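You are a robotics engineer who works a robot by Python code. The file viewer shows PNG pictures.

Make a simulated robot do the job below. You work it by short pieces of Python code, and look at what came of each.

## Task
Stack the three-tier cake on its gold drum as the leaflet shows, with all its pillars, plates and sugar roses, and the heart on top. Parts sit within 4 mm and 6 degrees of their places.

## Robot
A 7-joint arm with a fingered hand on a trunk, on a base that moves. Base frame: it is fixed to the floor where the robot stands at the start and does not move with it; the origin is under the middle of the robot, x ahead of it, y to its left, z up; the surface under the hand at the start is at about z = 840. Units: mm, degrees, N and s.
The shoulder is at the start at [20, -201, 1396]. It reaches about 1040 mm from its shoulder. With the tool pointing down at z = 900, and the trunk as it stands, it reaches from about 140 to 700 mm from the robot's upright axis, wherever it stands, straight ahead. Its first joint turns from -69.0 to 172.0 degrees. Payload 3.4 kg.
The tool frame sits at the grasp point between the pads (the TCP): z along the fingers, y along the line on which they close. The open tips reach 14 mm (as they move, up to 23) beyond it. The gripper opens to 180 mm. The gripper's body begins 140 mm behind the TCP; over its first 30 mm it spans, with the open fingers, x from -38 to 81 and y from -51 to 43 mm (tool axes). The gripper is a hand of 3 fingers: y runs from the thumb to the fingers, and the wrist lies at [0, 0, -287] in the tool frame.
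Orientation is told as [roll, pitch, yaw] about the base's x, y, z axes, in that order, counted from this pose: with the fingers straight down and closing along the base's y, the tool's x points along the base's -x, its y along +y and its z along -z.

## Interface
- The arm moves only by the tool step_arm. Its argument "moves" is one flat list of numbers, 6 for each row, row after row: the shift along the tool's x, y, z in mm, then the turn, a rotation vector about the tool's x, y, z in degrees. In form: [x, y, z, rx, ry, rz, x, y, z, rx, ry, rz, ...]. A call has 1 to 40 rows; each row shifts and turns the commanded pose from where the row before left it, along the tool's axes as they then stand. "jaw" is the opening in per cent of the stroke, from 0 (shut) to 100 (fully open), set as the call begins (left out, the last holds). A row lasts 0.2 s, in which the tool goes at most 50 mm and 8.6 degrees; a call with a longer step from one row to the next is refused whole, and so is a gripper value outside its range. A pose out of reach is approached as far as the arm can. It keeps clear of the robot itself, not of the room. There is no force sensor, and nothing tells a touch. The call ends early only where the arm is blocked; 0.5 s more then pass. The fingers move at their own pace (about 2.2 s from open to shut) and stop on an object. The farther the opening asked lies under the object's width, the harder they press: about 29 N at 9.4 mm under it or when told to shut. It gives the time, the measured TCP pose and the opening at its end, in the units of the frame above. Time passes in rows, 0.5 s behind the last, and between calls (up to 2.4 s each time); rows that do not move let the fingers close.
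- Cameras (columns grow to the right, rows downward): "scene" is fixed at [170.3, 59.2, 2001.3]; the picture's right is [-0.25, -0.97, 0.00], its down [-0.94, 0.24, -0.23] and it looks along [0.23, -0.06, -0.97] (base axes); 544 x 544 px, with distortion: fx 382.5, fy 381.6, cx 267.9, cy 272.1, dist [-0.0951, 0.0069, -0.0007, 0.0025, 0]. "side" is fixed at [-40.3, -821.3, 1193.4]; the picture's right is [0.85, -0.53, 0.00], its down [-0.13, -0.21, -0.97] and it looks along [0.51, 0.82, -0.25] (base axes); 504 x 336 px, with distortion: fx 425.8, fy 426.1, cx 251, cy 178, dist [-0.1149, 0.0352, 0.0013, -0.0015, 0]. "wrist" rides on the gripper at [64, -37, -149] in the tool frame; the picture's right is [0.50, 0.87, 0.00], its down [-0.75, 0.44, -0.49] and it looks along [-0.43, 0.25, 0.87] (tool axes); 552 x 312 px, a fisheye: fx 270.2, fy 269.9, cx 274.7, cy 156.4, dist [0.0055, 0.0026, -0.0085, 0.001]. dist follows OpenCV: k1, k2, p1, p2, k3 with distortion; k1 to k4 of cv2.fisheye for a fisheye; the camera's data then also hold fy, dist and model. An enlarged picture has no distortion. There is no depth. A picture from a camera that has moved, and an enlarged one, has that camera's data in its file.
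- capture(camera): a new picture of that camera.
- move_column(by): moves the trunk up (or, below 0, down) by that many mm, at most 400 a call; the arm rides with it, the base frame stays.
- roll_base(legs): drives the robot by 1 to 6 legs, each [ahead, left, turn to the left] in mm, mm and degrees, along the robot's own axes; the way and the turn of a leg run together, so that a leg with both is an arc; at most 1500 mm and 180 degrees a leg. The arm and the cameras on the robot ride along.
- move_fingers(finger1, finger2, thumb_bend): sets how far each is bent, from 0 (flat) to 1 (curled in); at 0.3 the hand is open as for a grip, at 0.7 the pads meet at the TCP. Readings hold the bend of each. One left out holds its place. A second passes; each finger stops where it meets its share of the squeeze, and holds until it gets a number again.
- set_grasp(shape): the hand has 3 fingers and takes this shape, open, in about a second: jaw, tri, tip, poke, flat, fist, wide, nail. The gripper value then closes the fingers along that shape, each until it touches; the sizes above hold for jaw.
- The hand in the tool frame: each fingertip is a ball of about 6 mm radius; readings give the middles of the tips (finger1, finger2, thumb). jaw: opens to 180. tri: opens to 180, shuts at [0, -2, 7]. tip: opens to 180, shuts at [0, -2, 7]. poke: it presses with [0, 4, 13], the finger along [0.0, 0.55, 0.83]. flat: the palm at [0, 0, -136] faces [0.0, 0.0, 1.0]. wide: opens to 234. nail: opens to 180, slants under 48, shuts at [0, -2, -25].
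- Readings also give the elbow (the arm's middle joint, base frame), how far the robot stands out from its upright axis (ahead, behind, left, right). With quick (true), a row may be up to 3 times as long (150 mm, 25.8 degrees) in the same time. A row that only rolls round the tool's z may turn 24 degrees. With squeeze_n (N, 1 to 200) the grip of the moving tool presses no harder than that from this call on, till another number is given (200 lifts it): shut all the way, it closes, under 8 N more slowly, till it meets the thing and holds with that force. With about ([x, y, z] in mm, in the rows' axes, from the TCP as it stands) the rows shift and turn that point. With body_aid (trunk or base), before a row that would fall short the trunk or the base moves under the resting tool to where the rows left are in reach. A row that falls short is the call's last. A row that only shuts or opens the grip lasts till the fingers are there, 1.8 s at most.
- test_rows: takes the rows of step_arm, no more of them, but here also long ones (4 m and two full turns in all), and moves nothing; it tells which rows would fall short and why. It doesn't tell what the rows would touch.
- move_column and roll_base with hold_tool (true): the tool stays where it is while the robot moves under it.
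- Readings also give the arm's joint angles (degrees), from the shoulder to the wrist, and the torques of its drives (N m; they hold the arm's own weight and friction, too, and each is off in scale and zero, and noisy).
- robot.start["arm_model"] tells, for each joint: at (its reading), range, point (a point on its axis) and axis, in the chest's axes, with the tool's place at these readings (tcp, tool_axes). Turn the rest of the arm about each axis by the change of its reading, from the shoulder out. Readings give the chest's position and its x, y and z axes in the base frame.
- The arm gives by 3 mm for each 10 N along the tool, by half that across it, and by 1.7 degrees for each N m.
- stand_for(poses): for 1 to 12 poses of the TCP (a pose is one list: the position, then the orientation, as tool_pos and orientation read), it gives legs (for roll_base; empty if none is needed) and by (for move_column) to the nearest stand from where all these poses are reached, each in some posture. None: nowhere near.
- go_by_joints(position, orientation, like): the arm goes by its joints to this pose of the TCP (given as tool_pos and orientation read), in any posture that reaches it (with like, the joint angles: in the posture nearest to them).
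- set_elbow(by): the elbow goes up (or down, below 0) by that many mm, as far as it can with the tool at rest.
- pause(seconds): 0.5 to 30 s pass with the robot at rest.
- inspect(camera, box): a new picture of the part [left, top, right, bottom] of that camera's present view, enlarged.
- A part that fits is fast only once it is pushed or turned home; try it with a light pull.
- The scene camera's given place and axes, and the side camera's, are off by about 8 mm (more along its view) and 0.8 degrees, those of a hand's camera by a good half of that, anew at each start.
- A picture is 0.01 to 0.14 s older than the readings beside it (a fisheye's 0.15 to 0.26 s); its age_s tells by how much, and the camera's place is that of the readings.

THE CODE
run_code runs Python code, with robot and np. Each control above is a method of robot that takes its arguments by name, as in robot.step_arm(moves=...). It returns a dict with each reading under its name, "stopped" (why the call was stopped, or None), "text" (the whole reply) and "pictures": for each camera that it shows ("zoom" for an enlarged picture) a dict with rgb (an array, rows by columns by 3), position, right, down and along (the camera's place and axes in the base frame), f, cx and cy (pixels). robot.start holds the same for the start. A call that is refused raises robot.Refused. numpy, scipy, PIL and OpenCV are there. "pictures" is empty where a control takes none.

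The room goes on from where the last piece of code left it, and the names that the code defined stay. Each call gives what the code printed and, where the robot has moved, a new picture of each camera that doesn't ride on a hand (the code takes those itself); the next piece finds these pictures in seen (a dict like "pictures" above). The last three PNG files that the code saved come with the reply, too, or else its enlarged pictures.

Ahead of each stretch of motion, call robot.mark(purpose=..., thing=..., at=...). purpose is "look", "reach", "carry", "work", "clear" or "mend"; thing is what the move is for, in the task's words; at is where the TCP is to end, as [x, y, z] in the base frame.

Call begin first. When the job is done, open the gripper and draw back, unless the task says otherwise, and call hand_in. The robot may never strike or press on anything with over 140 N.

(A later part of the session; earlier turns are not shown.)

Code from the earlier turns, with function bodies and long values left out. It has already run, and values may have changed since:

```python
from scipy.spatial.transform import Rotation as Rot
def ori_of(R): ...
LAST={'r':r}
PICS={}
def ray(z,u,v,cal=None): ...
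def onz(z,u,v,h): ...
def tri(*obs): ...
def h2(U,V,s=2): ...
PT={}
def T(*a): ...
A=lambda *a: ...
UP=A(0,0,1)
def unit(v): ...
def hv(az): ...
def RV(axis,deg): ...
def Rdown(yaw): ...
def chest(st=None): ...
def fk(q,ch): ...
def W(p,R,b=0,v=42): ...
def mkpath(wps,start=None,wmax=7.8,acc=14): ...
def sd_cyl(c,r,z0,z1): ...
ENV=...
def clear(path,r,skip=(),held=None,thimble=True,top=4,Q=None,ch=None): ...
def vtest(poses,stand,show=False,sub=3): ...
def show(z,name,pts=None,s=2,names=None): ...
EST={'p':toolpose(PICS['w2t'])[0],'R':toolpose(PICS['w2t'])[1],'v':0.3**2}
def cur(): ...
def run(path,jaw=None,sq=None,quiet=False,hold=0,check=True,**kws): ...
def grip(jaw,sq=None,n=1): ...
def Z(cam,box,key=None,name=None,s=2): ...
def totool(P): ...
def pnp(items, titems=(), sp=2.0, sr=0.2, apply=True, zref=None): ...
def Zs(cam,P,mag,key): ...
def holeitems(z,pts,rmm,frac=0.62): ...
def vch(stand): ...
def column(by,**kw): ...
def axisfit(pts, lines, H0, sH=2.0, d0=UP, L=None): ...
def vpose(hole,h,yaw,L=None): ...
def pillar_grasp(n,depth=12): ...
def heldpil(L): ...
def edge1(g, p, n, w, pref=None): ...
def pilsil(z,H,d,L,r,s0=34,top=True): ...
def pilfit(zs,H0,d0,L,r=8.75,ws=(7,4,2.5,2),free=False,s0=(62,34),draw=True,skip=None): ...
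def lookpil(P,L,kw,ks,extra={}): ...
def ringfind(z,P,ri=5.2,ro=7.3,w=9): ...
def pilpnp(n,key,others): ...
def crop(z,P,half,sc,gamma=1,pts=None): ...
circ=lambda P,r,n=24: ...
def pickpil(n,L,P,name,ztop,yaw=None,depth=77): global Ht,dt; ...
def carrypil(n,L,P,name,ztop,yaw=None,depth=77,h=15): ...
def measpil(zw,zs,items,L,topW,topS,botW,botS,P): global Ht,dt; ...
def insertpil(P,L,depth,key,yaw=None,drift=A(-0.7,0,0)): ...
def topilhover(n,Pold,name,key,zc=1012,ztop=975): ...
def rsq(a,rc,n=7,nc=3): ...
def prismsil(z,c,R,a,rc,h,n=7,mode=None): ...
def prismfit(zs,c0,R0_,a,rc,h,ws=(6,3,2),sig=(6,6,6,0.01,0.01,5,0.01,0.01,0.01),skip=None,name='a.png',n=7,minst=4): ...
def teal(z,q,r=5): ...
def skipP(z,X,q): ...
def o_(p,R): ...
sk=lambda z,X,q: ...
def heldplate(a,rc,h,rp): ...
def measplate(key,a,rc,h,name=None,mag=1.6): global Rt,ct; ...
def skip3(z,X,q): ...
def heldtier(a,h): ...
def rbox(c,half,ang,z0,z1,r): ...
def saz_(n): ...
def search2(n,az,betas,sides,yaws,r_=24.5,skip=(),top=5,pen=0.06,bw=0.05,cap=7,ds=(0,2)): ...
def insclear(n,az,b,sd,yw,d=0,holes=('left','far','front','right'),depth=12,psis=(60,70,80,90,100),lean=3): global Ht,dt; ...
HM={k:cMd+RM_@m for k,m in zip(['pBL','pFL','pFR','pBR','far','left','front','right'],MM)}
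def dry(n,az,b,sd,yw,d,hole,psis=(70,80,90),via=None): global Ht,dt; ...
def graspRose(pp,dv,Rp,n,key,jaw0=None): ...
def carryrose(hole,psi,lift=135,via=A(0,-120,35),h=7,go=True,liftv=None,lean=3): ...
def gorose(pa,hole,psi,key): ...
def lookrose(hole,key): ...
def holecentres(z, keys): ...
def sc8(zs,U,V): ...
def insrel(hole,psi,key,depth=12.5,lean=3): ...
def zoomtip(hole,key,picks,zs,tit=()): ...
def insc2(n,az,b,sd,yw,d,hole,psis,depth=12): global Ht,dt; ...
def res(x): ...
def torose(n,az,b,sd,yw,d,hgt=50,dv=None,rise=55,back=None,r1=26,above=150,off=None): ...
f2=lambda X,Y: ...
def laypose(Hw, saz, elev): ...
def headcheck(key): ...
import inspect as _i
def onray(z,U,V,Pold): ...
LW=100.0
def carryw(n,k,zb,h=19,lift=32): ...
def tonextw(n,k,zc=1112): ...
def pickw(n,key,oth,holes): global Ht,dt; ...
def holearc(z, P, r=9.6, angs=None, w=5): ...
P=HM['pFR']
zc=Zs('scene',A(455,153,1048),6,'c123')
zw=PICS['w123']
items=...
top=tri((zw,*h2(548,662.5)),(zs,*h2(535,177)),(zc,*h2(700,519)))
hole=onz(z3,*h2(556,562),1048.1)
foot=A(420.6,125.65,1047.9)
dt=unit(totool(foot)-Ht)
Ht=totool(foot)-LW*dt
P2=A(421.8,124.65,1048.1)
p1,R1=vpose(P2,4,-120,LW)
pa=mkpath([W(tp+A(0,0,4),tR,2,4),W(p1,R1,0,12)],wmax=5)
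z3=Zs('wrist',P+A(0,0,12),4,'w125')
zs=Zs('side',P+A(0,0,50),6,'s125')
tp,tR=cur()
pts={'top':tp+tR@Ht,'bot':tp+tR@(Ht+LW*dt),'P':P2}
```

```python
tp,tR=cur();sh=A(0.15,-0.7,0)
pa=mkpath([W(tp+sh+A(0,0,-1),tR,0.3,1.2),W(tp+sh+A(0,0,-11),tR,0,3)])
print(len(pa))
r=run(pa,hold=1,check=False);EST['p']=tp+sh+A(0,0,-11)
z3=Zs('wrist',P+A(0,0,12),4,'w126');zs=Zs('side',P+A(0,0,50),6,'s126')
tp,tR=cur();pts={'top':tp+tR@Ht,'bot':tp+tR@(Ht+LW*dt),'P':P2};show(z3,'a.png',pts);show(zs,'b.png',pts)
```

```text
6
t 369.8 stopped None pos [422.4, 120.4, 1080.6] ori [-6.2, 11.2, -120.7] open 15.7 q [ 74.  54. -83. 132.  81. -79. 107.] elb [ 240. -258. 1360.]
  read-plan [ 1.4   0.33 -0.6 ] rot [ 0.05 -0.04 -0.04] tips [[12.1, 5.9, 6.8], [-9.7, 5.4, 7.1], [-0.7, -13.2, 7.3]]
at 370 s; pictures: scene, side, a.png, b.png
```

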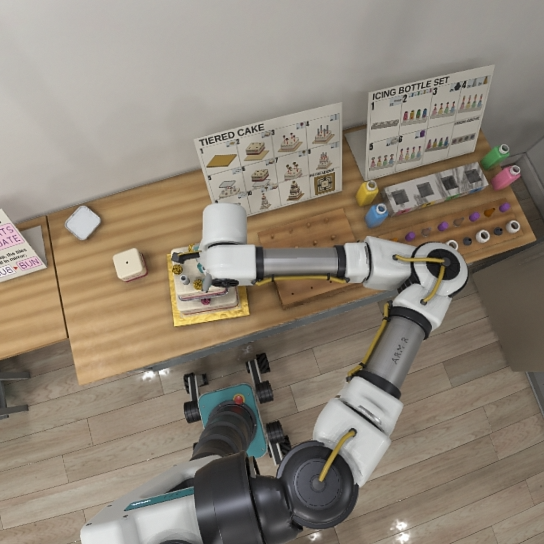

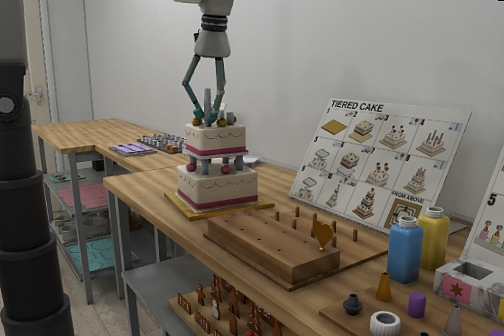

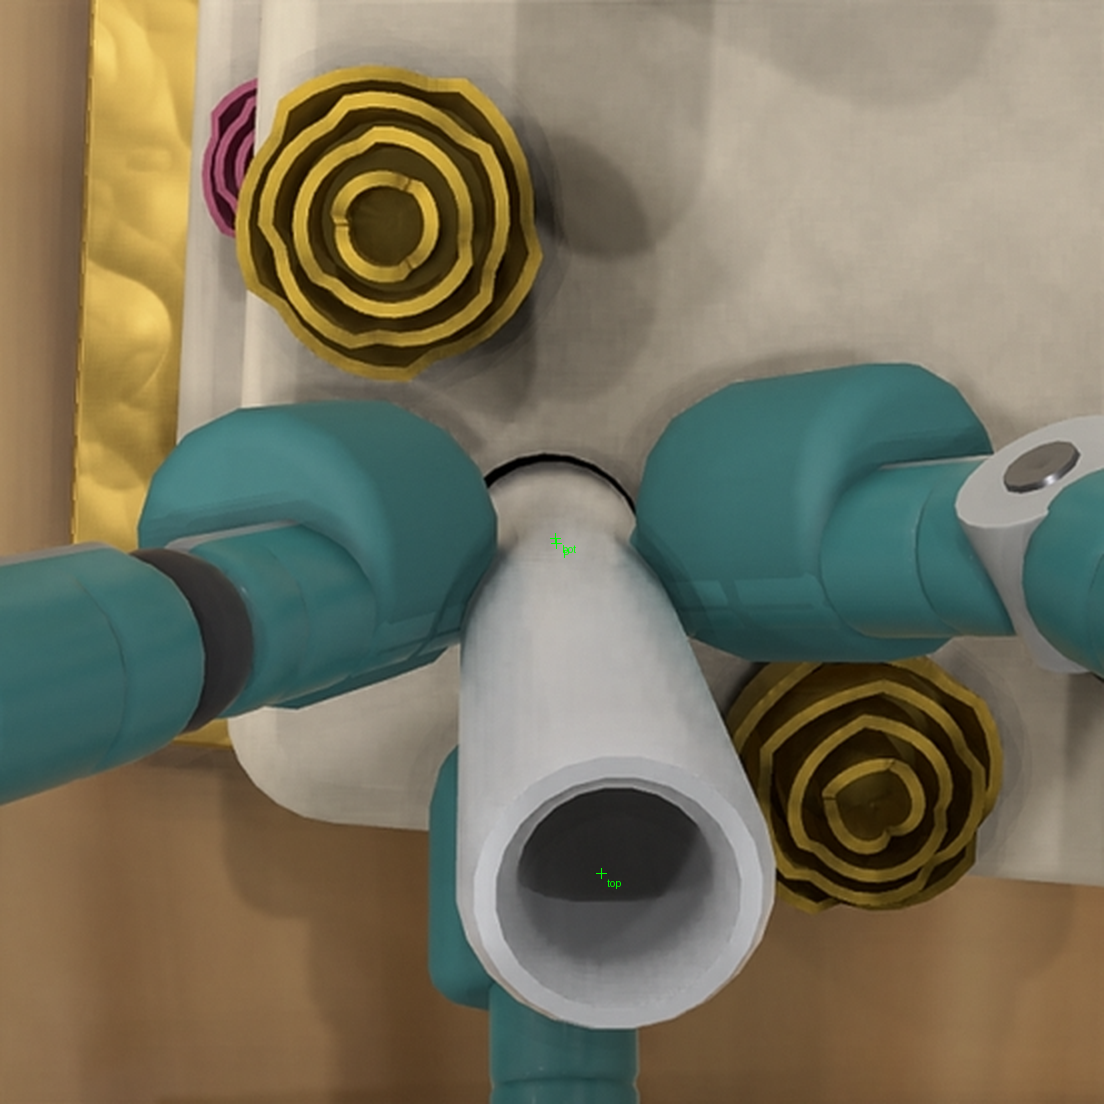

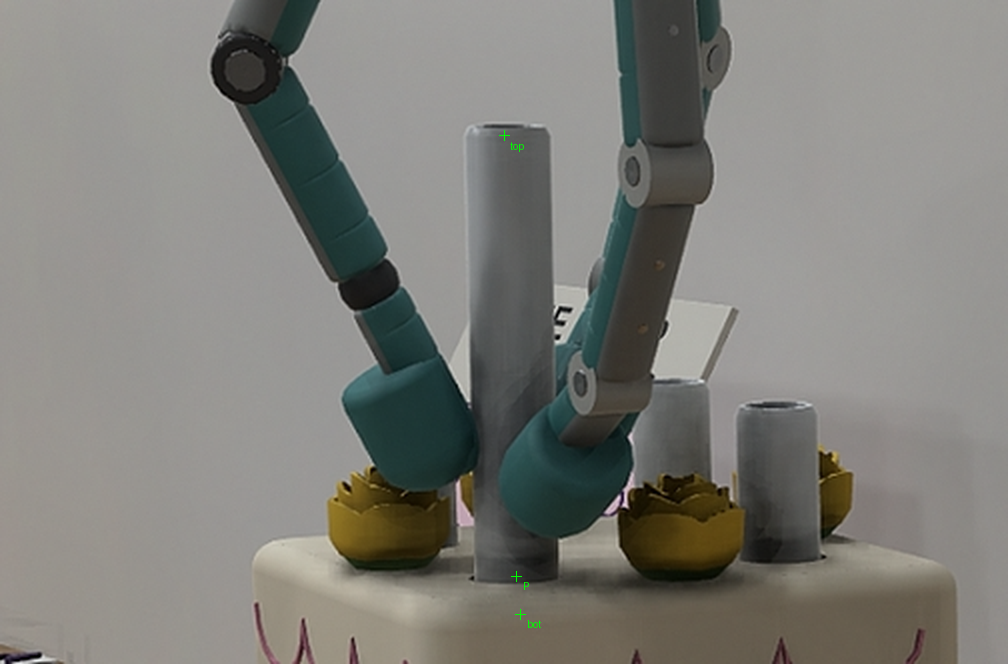

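```python
tp,tR=cur();tp=tp+A(0,0,1.5)
for dz in (10,12,14): print(dz,clear([(tp-UP*dz,tR)],[13.5,11,13.2],thimble=False,top=2),clear([(tp-UP*dz,tR)],[18,16,18],thimble=False,top=2))
tp,tR=cur()
r=run(mkpath([W(tp+A(-0.3,0,-12),tR,0,5)]),check=False)
grip(24/2.34)
z3=Zs('wrist',P+A(0,0,12),4,'w127');zs=Zs('side',P+A(0,0,50),6,'s127')
pts={'top':P2+A(0,0,33),'P':P2};show(z3,'a.png',pts);show(zs,'b.png',pts)
```

```text
10 [(8.9, 'mid', 'f1_0', 0), (10.1, 'yR', 'f1_0', 0)] [(7.7, 'mid', 'f1_0', 0), (9.5, 'yF', 'f2_0', 0)]
12 [(6.9, 'mid', 'f1_0', 0), (9.7, 'yR', 'f0_0', 0)] [(5.7, 'mid', 'f1_0', 0), (8.9, 'yF', 'f2_0', 0)]
14 [(4.9, 'mid', 'f1_0', 0), (9.3, 'yR', 'f0_0', 0)] [(3.7, 'mid', 'f1_0', 0), (8.5, 'yF', 'f2_0', 0)]
t 371.0 stopped None pos [422.1, 119.4, 1068.4] ori [-6.2, 11.2, -120.7] open 15.6 q [ 72.  54. -84. 131.  80. -78. 106.] elb [ 241. -260. 1356.]
  read-plan [ 1.21 -0.55 -0.73] rot [-0.02 -0.04 -0.01] tips [[12.1, 5.9, 6.8], [-9.7, 5.4, 7.1], [-0.7, -13.2, 7.3]]
grip: t 372.2 open 23.9 tips [[15.3, 9.3, 7.5], [-14.4, 8.9, 6.1], [0.0, -17.4, 7.5]] pos [422.1, 119.4, 1068.4] None
at 372 s; pictures: scene, side, a.png, b.png
```

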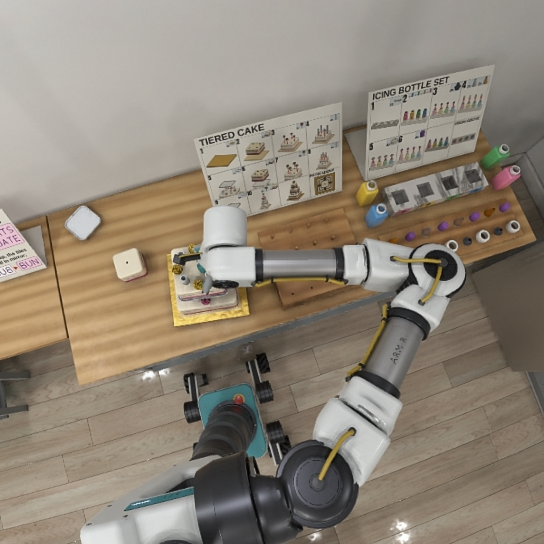

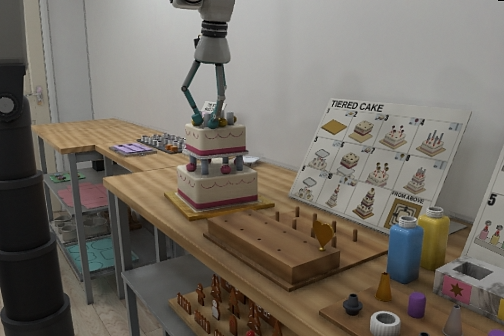

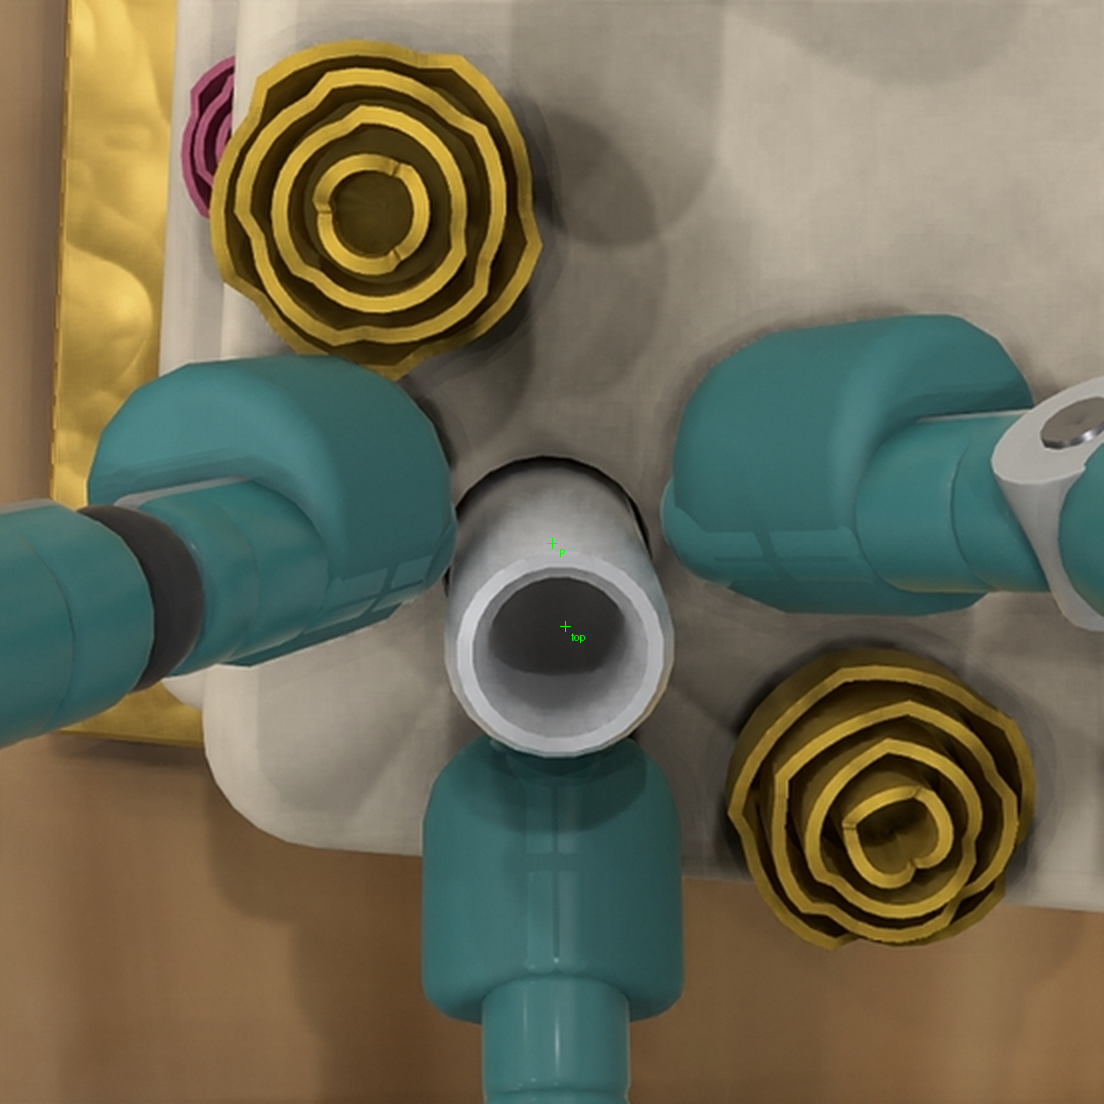

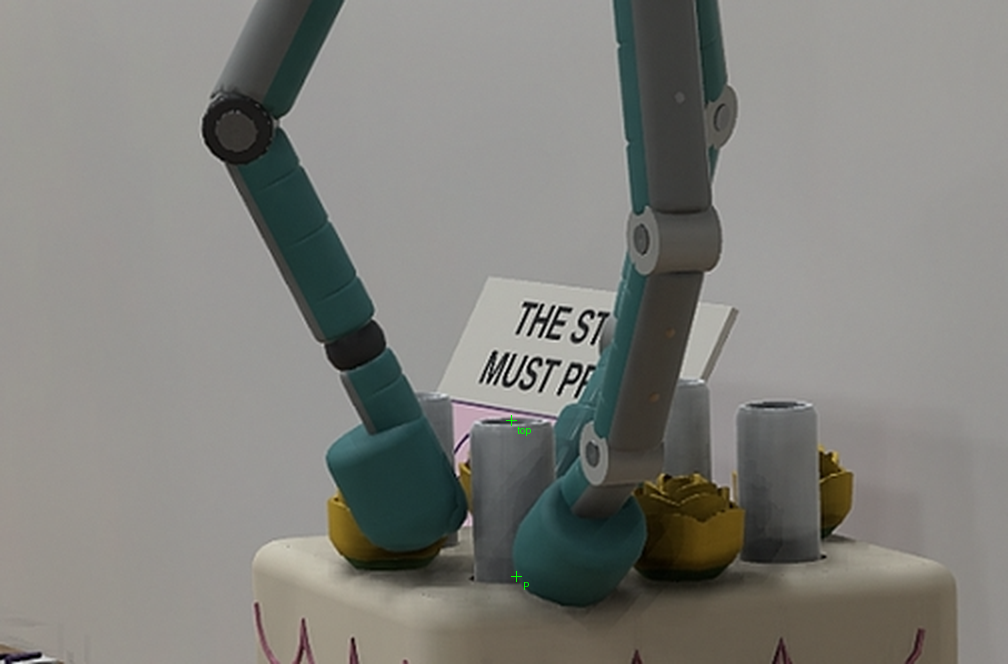

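```python
ENV['wpFR']=sd_cyl(P2,8.8,1048,1081)
print(LAST['r']['stands out'],LAST['r']['chest position'],LAST['r']['robot x, y, heading'],LAST['r']['trunk travel left (down, up)'])
zc=Zs('scene',A(754,500,855),6,'c128');show(zc,'a.png')
zs=Zs('side',A(754,500,855),6,'s128');show(zs,'b.png')
```

```text
[507.0, 265.0, 246.0, 570.0] [-19.9, 225.1, 1427.7] [-25.6, 230.8, 0.0] [-533.0, 9.0]
at 372 s; pictures: a.png, b.png
```

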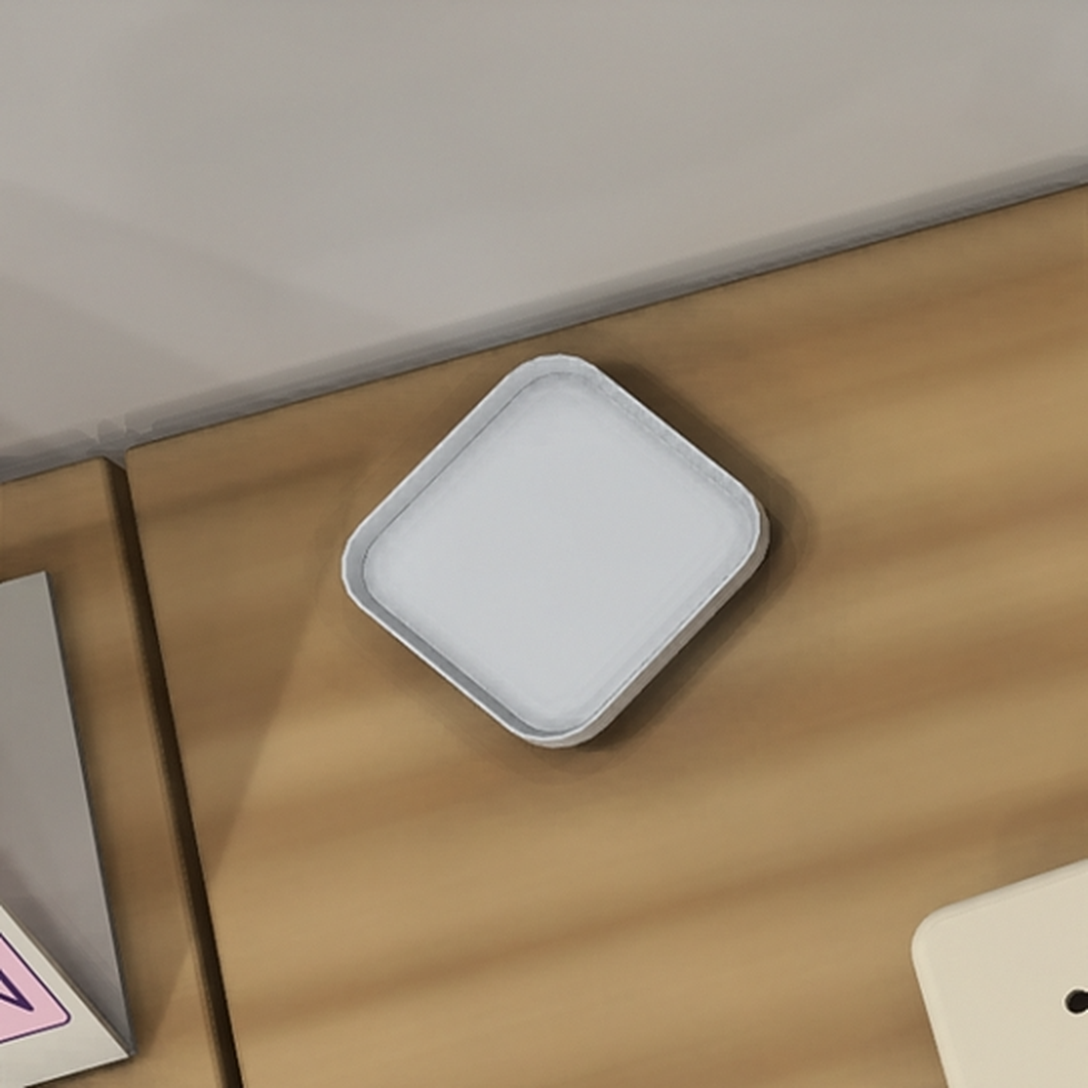

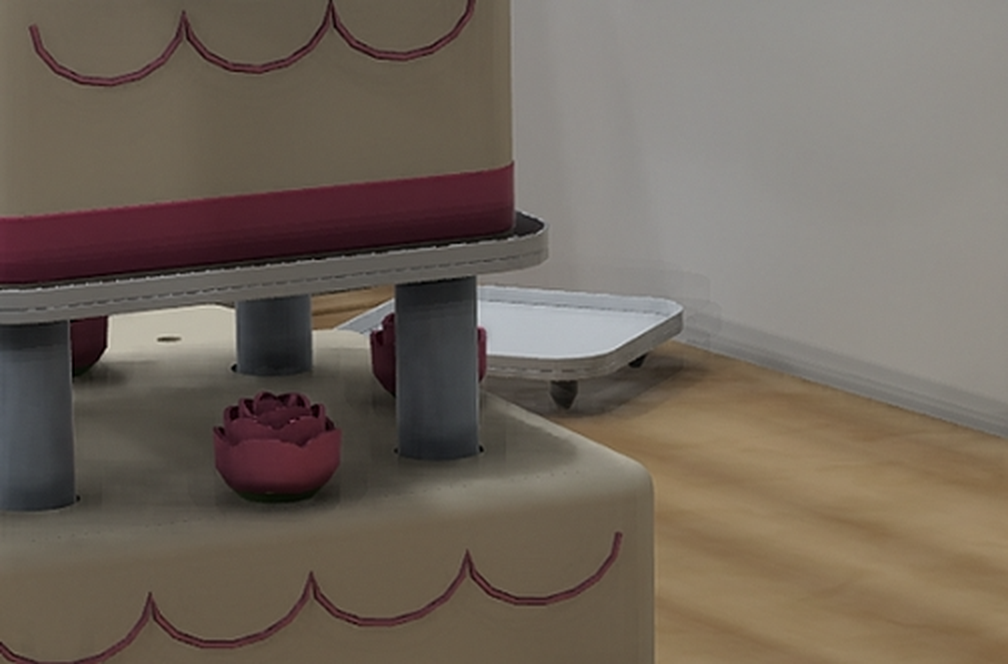

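```python
zc=PICS['c128'];zs=PICS['s128']
def sk4(z,X,q):
    if z['cam']=='side': return q[0]<248
    return teal(z,q,3)
pics=[zc,zs]+[PICS[k] for k in ['w58p','w53c'] if k in PICS]
cS,RS,aS,rcS,hS=prismfit(pics,A(754,500,859.3),RV(UP,37),46,12,7,ws=(8,4,2),sig=(6,6,3,0.01,0.01,5,3,3,1),skip=sk4)
print(ENV['wall'](np.array([[800,500,1000.]])))
for k in ['aP','rcP','hP','A1','RC1']:
    if k in globals(): print(k,globals()[k])
```

```text
centre [755.39 500.47 859.  ] rpy [-0.   -0.   36.68] a 46.86 rc 17.9 h 6.9 n 135 inl [(33, 40), (21, 21), (36, 36), (7, 38)]
[33.47]
aP 69.44435759657678
rcP 18.3187306020101
hP 7.050649250402682
at 372 s; pictures: a.png
```

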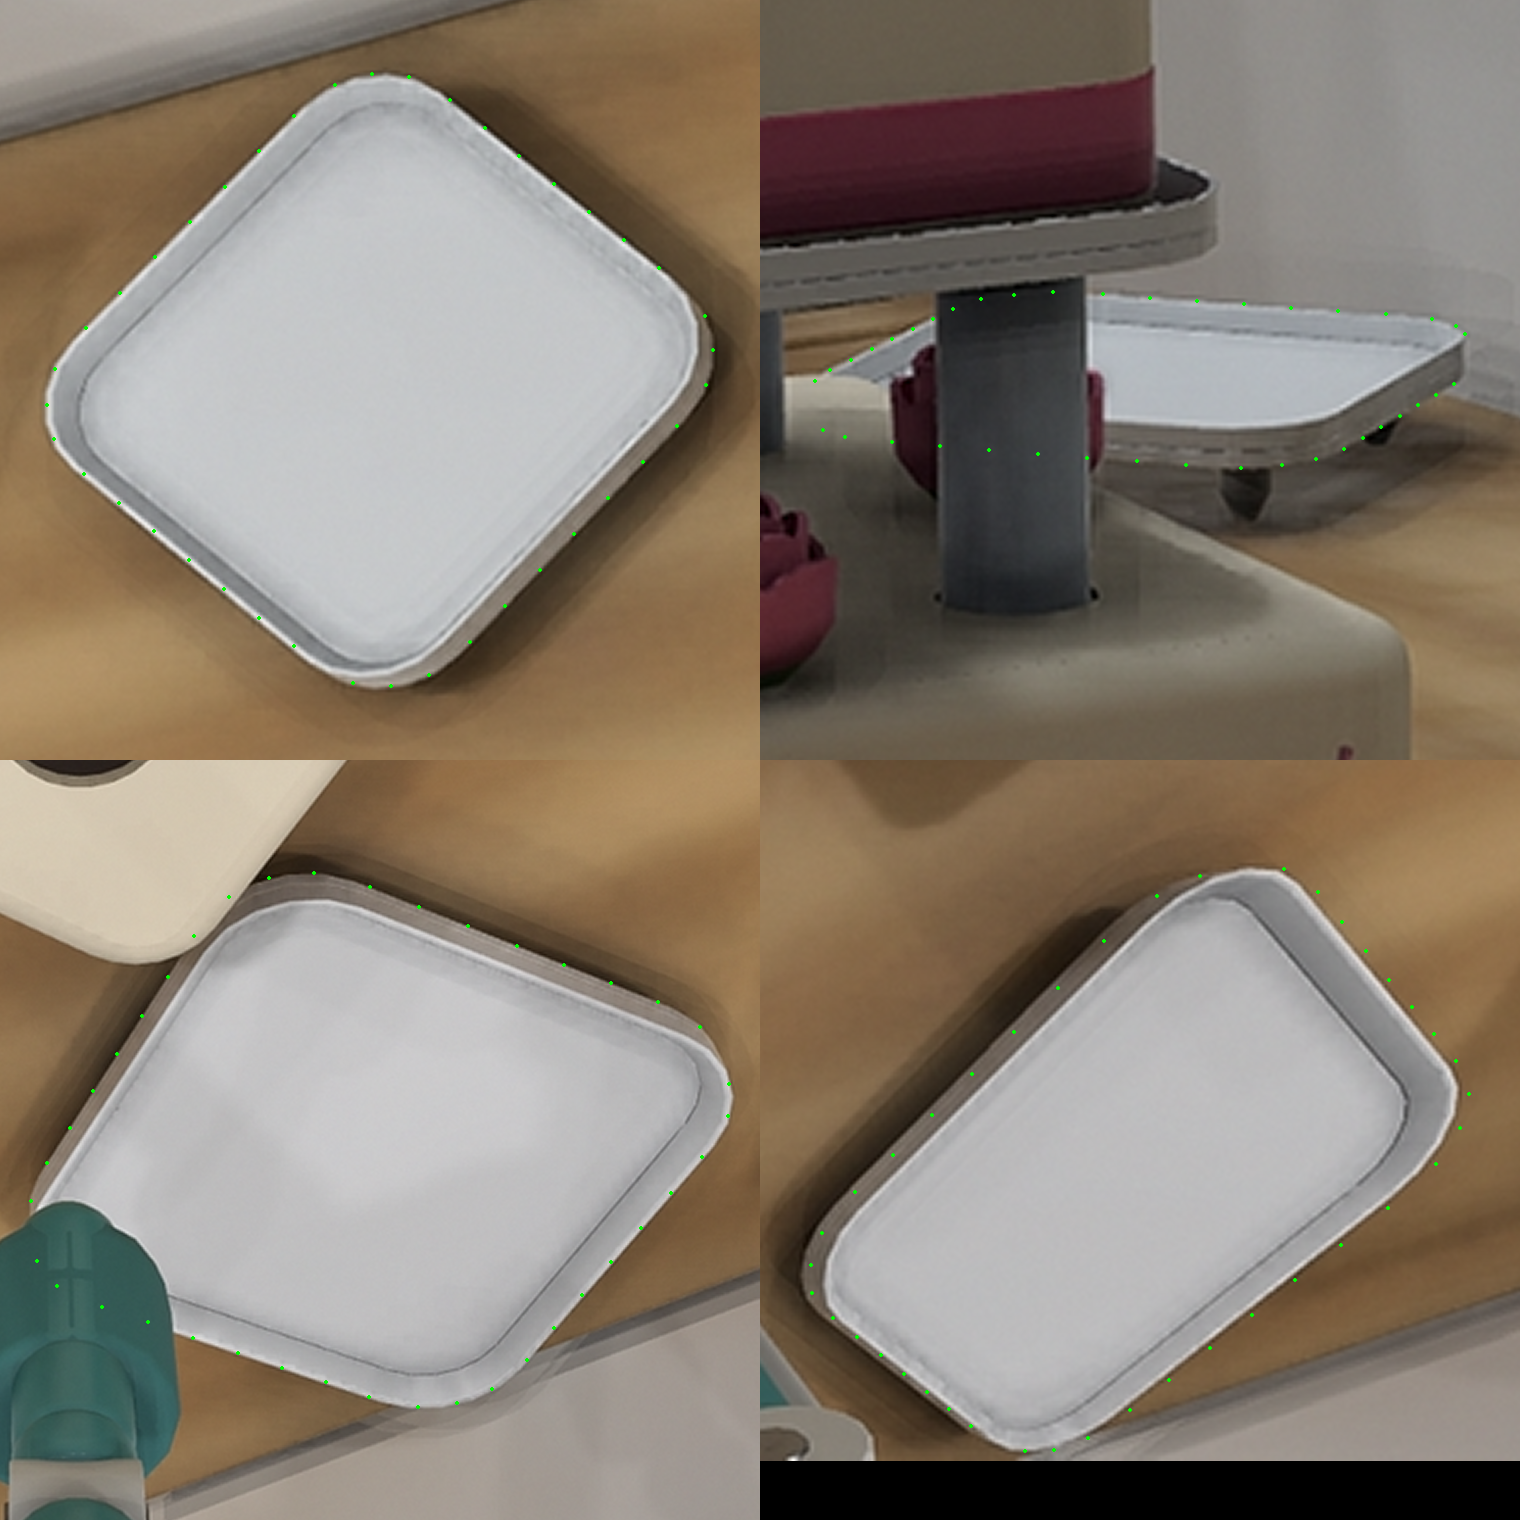

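```python
q=np.array(LAST['r']['joint angles']);tp_,tR_,ps,ax=fk(q,chest());print(np.round(ps),np.round(ax,2));print(np.linalg.norm(ps[3]-ps[1]),np.linalg.norm(ps[5]-ps[3]),chest()[1])
q2=q.copy();q2[3]=2;ps2=fk(q2,chest())[2];print('stretched',np.linalg.norm(ps2[5]-ps2[1]))
for j4 in (10,20,30,40): q2[3]=j4;ps2=fk(q2,chest())[2];print(j4,np.linalg.norm(ps2[5]-ps2[1]))
aS0=36.7;sS=5.85
pS=A(*(cS[:2]+sS*hv(aS0+135)[:2]),854.3+7.3);RSg=Rdown(aS0+135+90-360)
print(pS)
print(robot.stand_for(poses=[[*pS,*ori_of(RSg)],[*(pS+A(0,0,50)),*ori_of(RSg)]]))
zc=Zs('scene',A(200,650,500),2,'c129');show(zc,'a.png')
zs=Zs('side',A(200,650,500),2,'s129');show(zs,'b.png')
```

```text
[[  -2.  108. 1428.]
 [  -2.   33. 1429.]
 [  63.  -61. 1408.]
 [ 239. -260. 1355.]
 [ 296. -156. 1350.]
 [ 418.   63. 1350.]
 [ 418.   75. 1296.]] [[-0.   -1.    0.  ]
 [-0.3  -0.   -0.95]
 [ 0.56 -0.81 -0.18]
 [ 0.22 -0.06  0.97]
 [ 0.23  0.97  0.01]
 [ 0.97 -0.23 -0.04]
 [ 0.01  0.22 -0.98]]
386.1635079327704 368.5691140424731 [[ 1.  0.  0.]
 [-0.  1. -0.]
 [-0.  0.  1.]]
stretched 745.2542213579381
10 751.7097830919126
20 754.6314500021058
30 751.8145904979368
40 743.2806955929497
[749.6  501.31 861.6 ]
{'stopped': None, 'text': 'legs: [[150.0, 150.0, 0.0], [0.0, 0.0, 30.0]]\nby: -100.0', 'legs': [[150.0, 150.0, 0.0], [0.0, 0.0, 30.0]], 'by': -100.0, 'pictures': {}}
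at 372 s; pictures: scene, side, a.png, b.png
```

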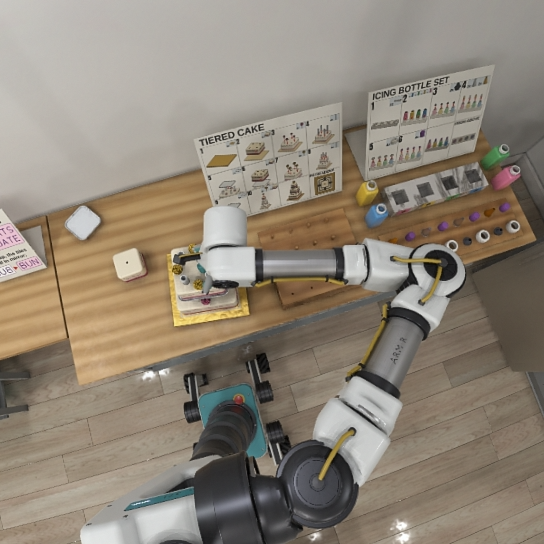

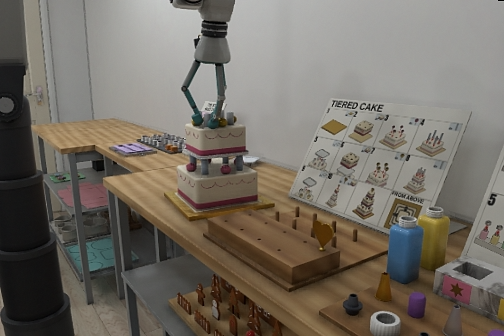

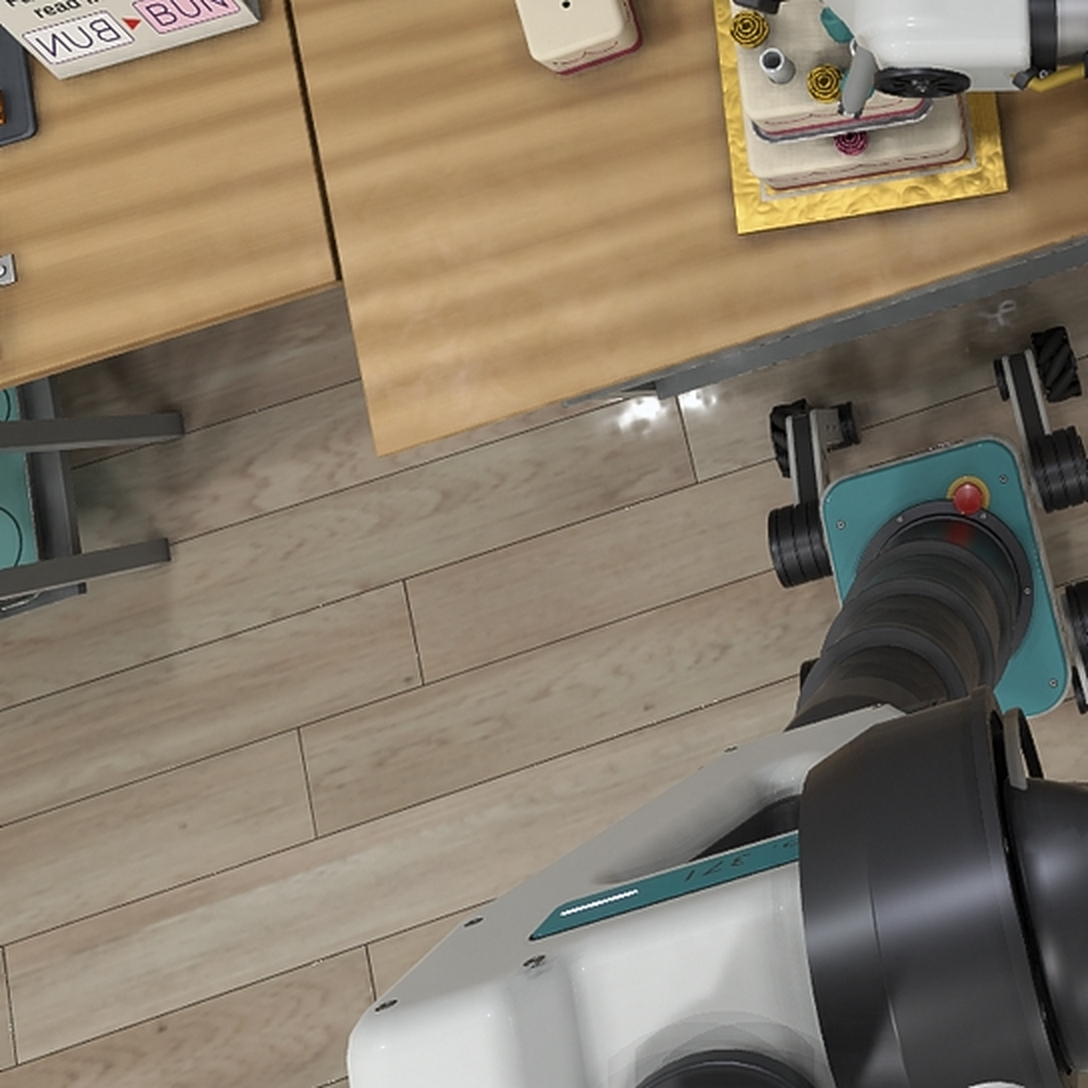

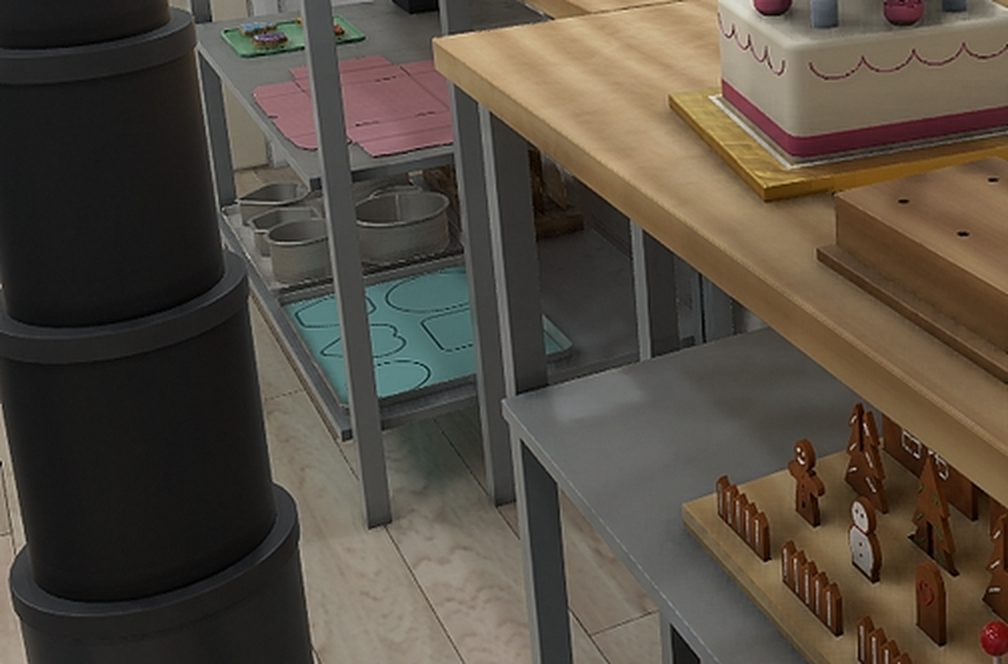

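```python
zc=PICS['c129'];zs=PICS['s129']
print('table FL',onz(zc,*h2(378,456),840.3),onz(zs,*h2(434,40),840.3),'edge',onz(zc,*h2(1088,236),840.3))
print('table2 front',onz(zc,*h2(340,281),840.3),onz(zc,*h2(0,388),840.3))
print('shelf corner',T(('c129',660,398),('s129',503,402)))
print('wheel',onz(zc,*h2(790,400),100),onz(zc,*h2(1050,328),100),onz(zc,*h2(770,545),250))
print('rack leg',onz(zc,*h2(168,550),0),onz(zs,*h2(378,527),0),onz(zc,*h2(183,425),0),onz(zs,*h2(505,503),0))
print('leg foot',onz(zc,*h2(565,405),0))
for z_ in (500,550,600,650): print(z_,onz(zs,*h2(503,402),z_),onz(zc,*h2(660,398),z_),onz(zc,*h2(1088,265),z_))
z=Zs('scene',A(260,400,300),5,'c130');show(z,'a.png')
z=Z('side',[0,168,252,336],'s130')[0];show(z,'b.png')
```

```text
table FL [254.52 598.19 840.3 ] [253.64 588.6  840.3 ] edge [275.68  -3.48 840.3 ]
table2 front [401.94 608.28 840.3 ] [387.78 886.1  840.3 ]
shelf corner (array([252.9 , 449.74, 553.41]), array([2.3, 2.3]))
wheel [231.33 406.58 100.  ] [231.61  44.3  100.  ] [ 67.52 438.02 250.  ]
rack leg [ 262.42 1291.01    0.  ] [ 260.71 1285.14    0.  ] [ 423.37 1252.62    0.  ] [ 424.42 1252.61    0.  ]
leg foot [310.49 732.87   0.  ]
500 [275.24 557.23 500.  ] [258.   463.95 500.  ] [274.3  -11.43 500.  ]
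550 [252.25 457.15 550.  ] [255.31 450.15 550.  ] [271.07  -9.32 550.  ]
600 [229.26 357.07 600.  ] [252.62 436.35 600.  ] [267.83  -7.21 600.  ]
650 [206.27 256.99 650.  ] [249.92 422.55 650.  ] [264.59  -5.1  650.  ]
at 372 s; pictures: a.png, b.png
```

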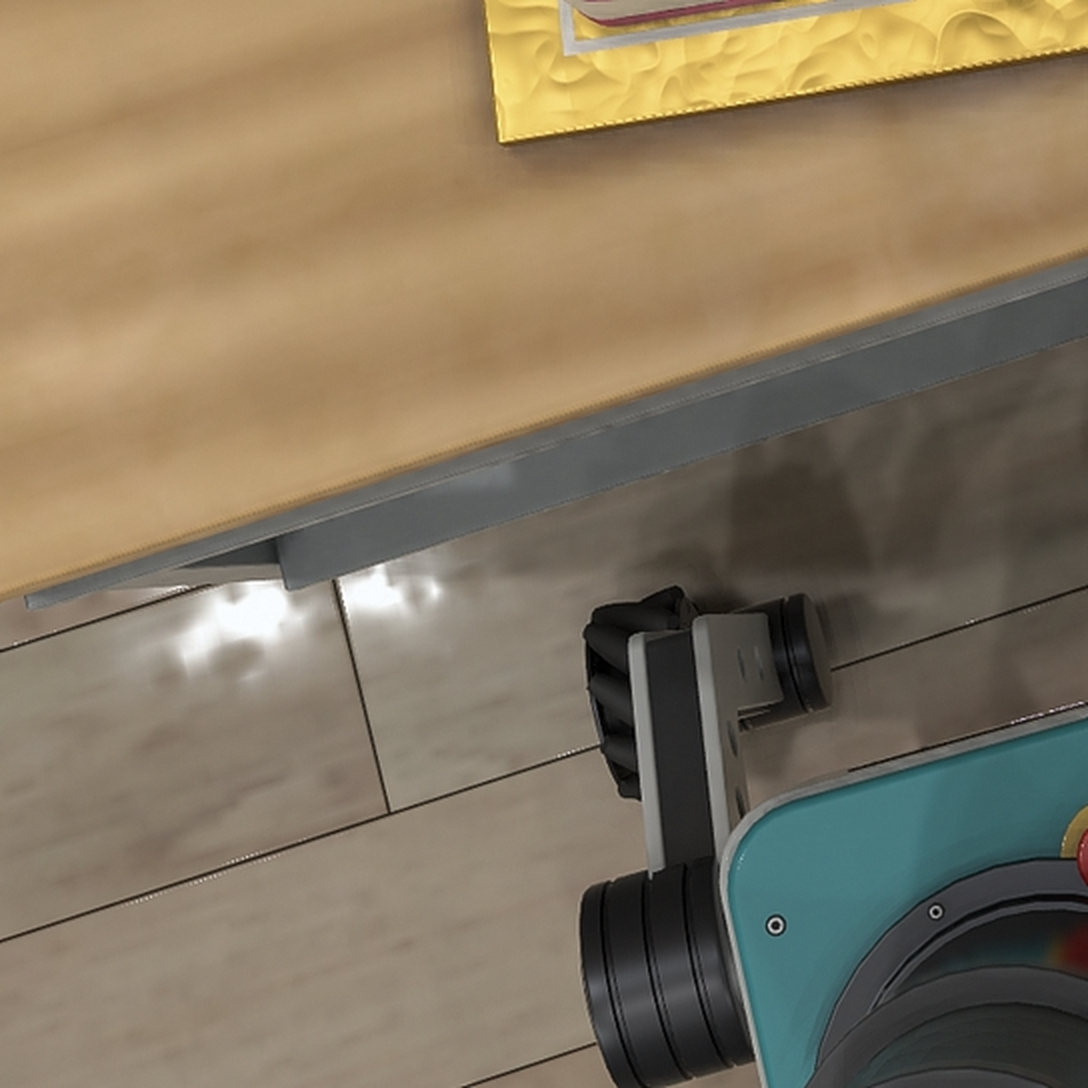

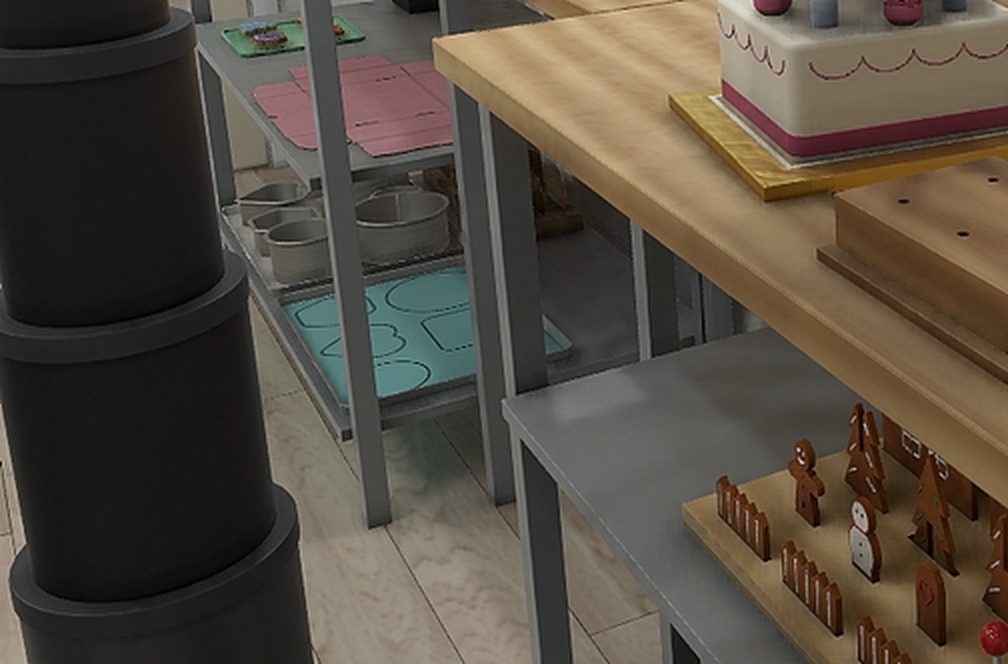

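```python
cake=A(454.9,152.5,0)
for st in [(85,860,0,0),(60,850,0,0),(85,860,0,-60)]:
    print(st)
    print(' plate',vtest([(A(530,750,1130),cur()[1]),(pS+A(0,0,120),RSg),(pS,RSg)],st))
    for yw in (-140.9,-50.9):
        print(' place',yw,vtest([(A(530,750,1130),cur()[1]),(pS+A(0,0,120),RSg),(pS,RSg),(pS+A(-30,0,260),RSg),(cake+A(0,0,1135),Rdown(yw)),(cake+A(0,0,1090),Rdown(yw))],st))
    for yw in (-40,-130):
        print(' tier',yw,vtest([(cake+A(0,0,1135),Rdown(yw-11)),(A(568,368,1100),Rdown(yw)),(A(568,368,880),Rdown(yw)),(A(568,368,1160),Rdown(yw)),(cake+A(0,0,1160),Rdown(yw-11)),(cake+A(0,0,1125),Rdown(yw-11))],st))
```

```text
(85, 860, 0, 0)
 plate ('every row is in reach', array([ 65.,  35., -90.,  56.,  81., -67.,  31.]), array([92., 58., 57., 12., 76., 33., 66.]))
 place -140.9 ('every row is in reach', array([ 80.,  94., -88.,  90.,  91., -81.,  47.]), array([86., 52., 57., 12., 73., 24., 66.]))
 place -50.9 ('every row is in reach', array([ 80.,  94., -88.,  90.,  91., -81., -43.]), array([85., 52., 57., 12., 73., 25., 66.]))
 tier -40 ('every row is in reach', array([ 75.,  95., -79.,  91.,  91., -86., -43.]), array([90., 52., 58., 12., 71., 20., 67.]))
 tier -130 ('every row is in reach', array([ 74.,  95., -78.,  91.,  91., -86.,  47.]), array([91., 51., 59., 11., 71., 20., 67.]))
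(60, 850, 0, 0)
 plate ('every row is in reach', array([ 66.,  28., -89.,  44.,  82., -68.,  26.]), array([91., 51., 58., 13., 76., 32., 67.]))
 place -140.9 ('every row is in reach', array([ 81.,  91., -88.,  89.,  90., -82.,  48.]), array([85., 54., 58., 13., 74., 24., 67.]))
 place -50.9 ('every row is in reach', array([ 81.,  91., -89.,  89.,  90., -82., -42.]), array([85., 54., 58., 13., 74., 24., 67.]))
 tier -40 ('every row is in reach', array([ 77.,  92., -80.,  89.,  90., -87., -41.]), array([89., 55., 59., 13., 71., 21., 67.]))
 tier -130 ('every row is in reach', array([ 76.,  92., -79.,  89.,  91., -87.,  48.]), array([90., 54., 60., 12., 72., 20., 67.]))
(85, 860, 0, -60)
 plate ('every row is in reach', array([ 70.,  40., -90.,  65.,  81., -72.,  35.]), array([85., 63., 57., 12., 67., 28., 65.]))
 place -140.9 ('every row is in reach', array([ 90.,  95., -89.,  91.,  90., -91.,  47.]), array([76., 52., 57., 12., 67., 17., 64.]))
 place -50.9 ('every row is in reach', array([ 90.,  95., -88.,  91.,  90., -91., -43.]), array([77., 52., 57., 12., 67., 17., 64.]))
 tier -40 ('every row is in reach', array([ 82.,  95., -76.,  90.,  91., -96., -43.]), array([84., 52., 61., 12., 68., 13., 67.]))
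 tier -130 ('every row is in reach', array([ 81.,  95., -75.,  90.,  91., -96.,  47.]), array([86., 51., 62., 11., 69., 13., 67.]))
at 372 s; pictures: scene, side
```

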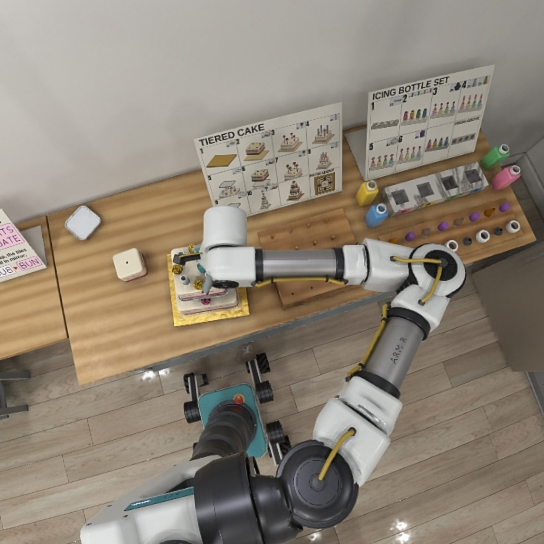

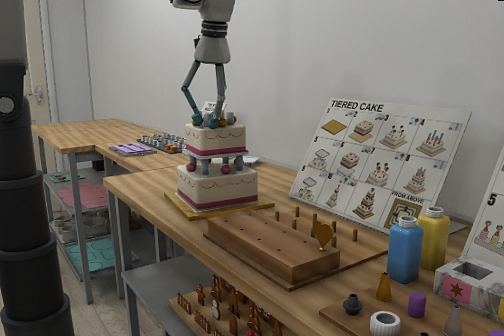

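```python
w6=ps[5];a6=ax[5];a5=ax[4]
z=Zs('scene',w6,4,'c131')
pts={'w':w6,'+50':w6+a6*50,'+100':w6+a6*100,'-50':w6-a6*50,'f50':w6+a5*50,'f50+100':w6+a5*50+a6*100,'b50+100':w6-a5*50+a6*100}
show(z,'a.png',pts)
z=Zs('side',w6-UP*60,3,'s131');show(z,'b.png',pts)
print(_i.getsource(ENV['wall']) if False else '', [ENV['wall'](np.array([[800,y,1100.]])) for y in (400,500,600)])
zc=PICS['c128'];print([onz(zc,*h2(*q),840.3) for q in [(127,447),(560,327),(1088,184)]])
```

```text
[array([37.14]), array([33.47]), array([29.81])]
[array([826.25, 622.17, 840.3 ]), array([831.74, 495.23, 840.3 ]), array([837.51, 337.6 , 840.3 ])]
at 372 s; pictures: a.png, b.png
```

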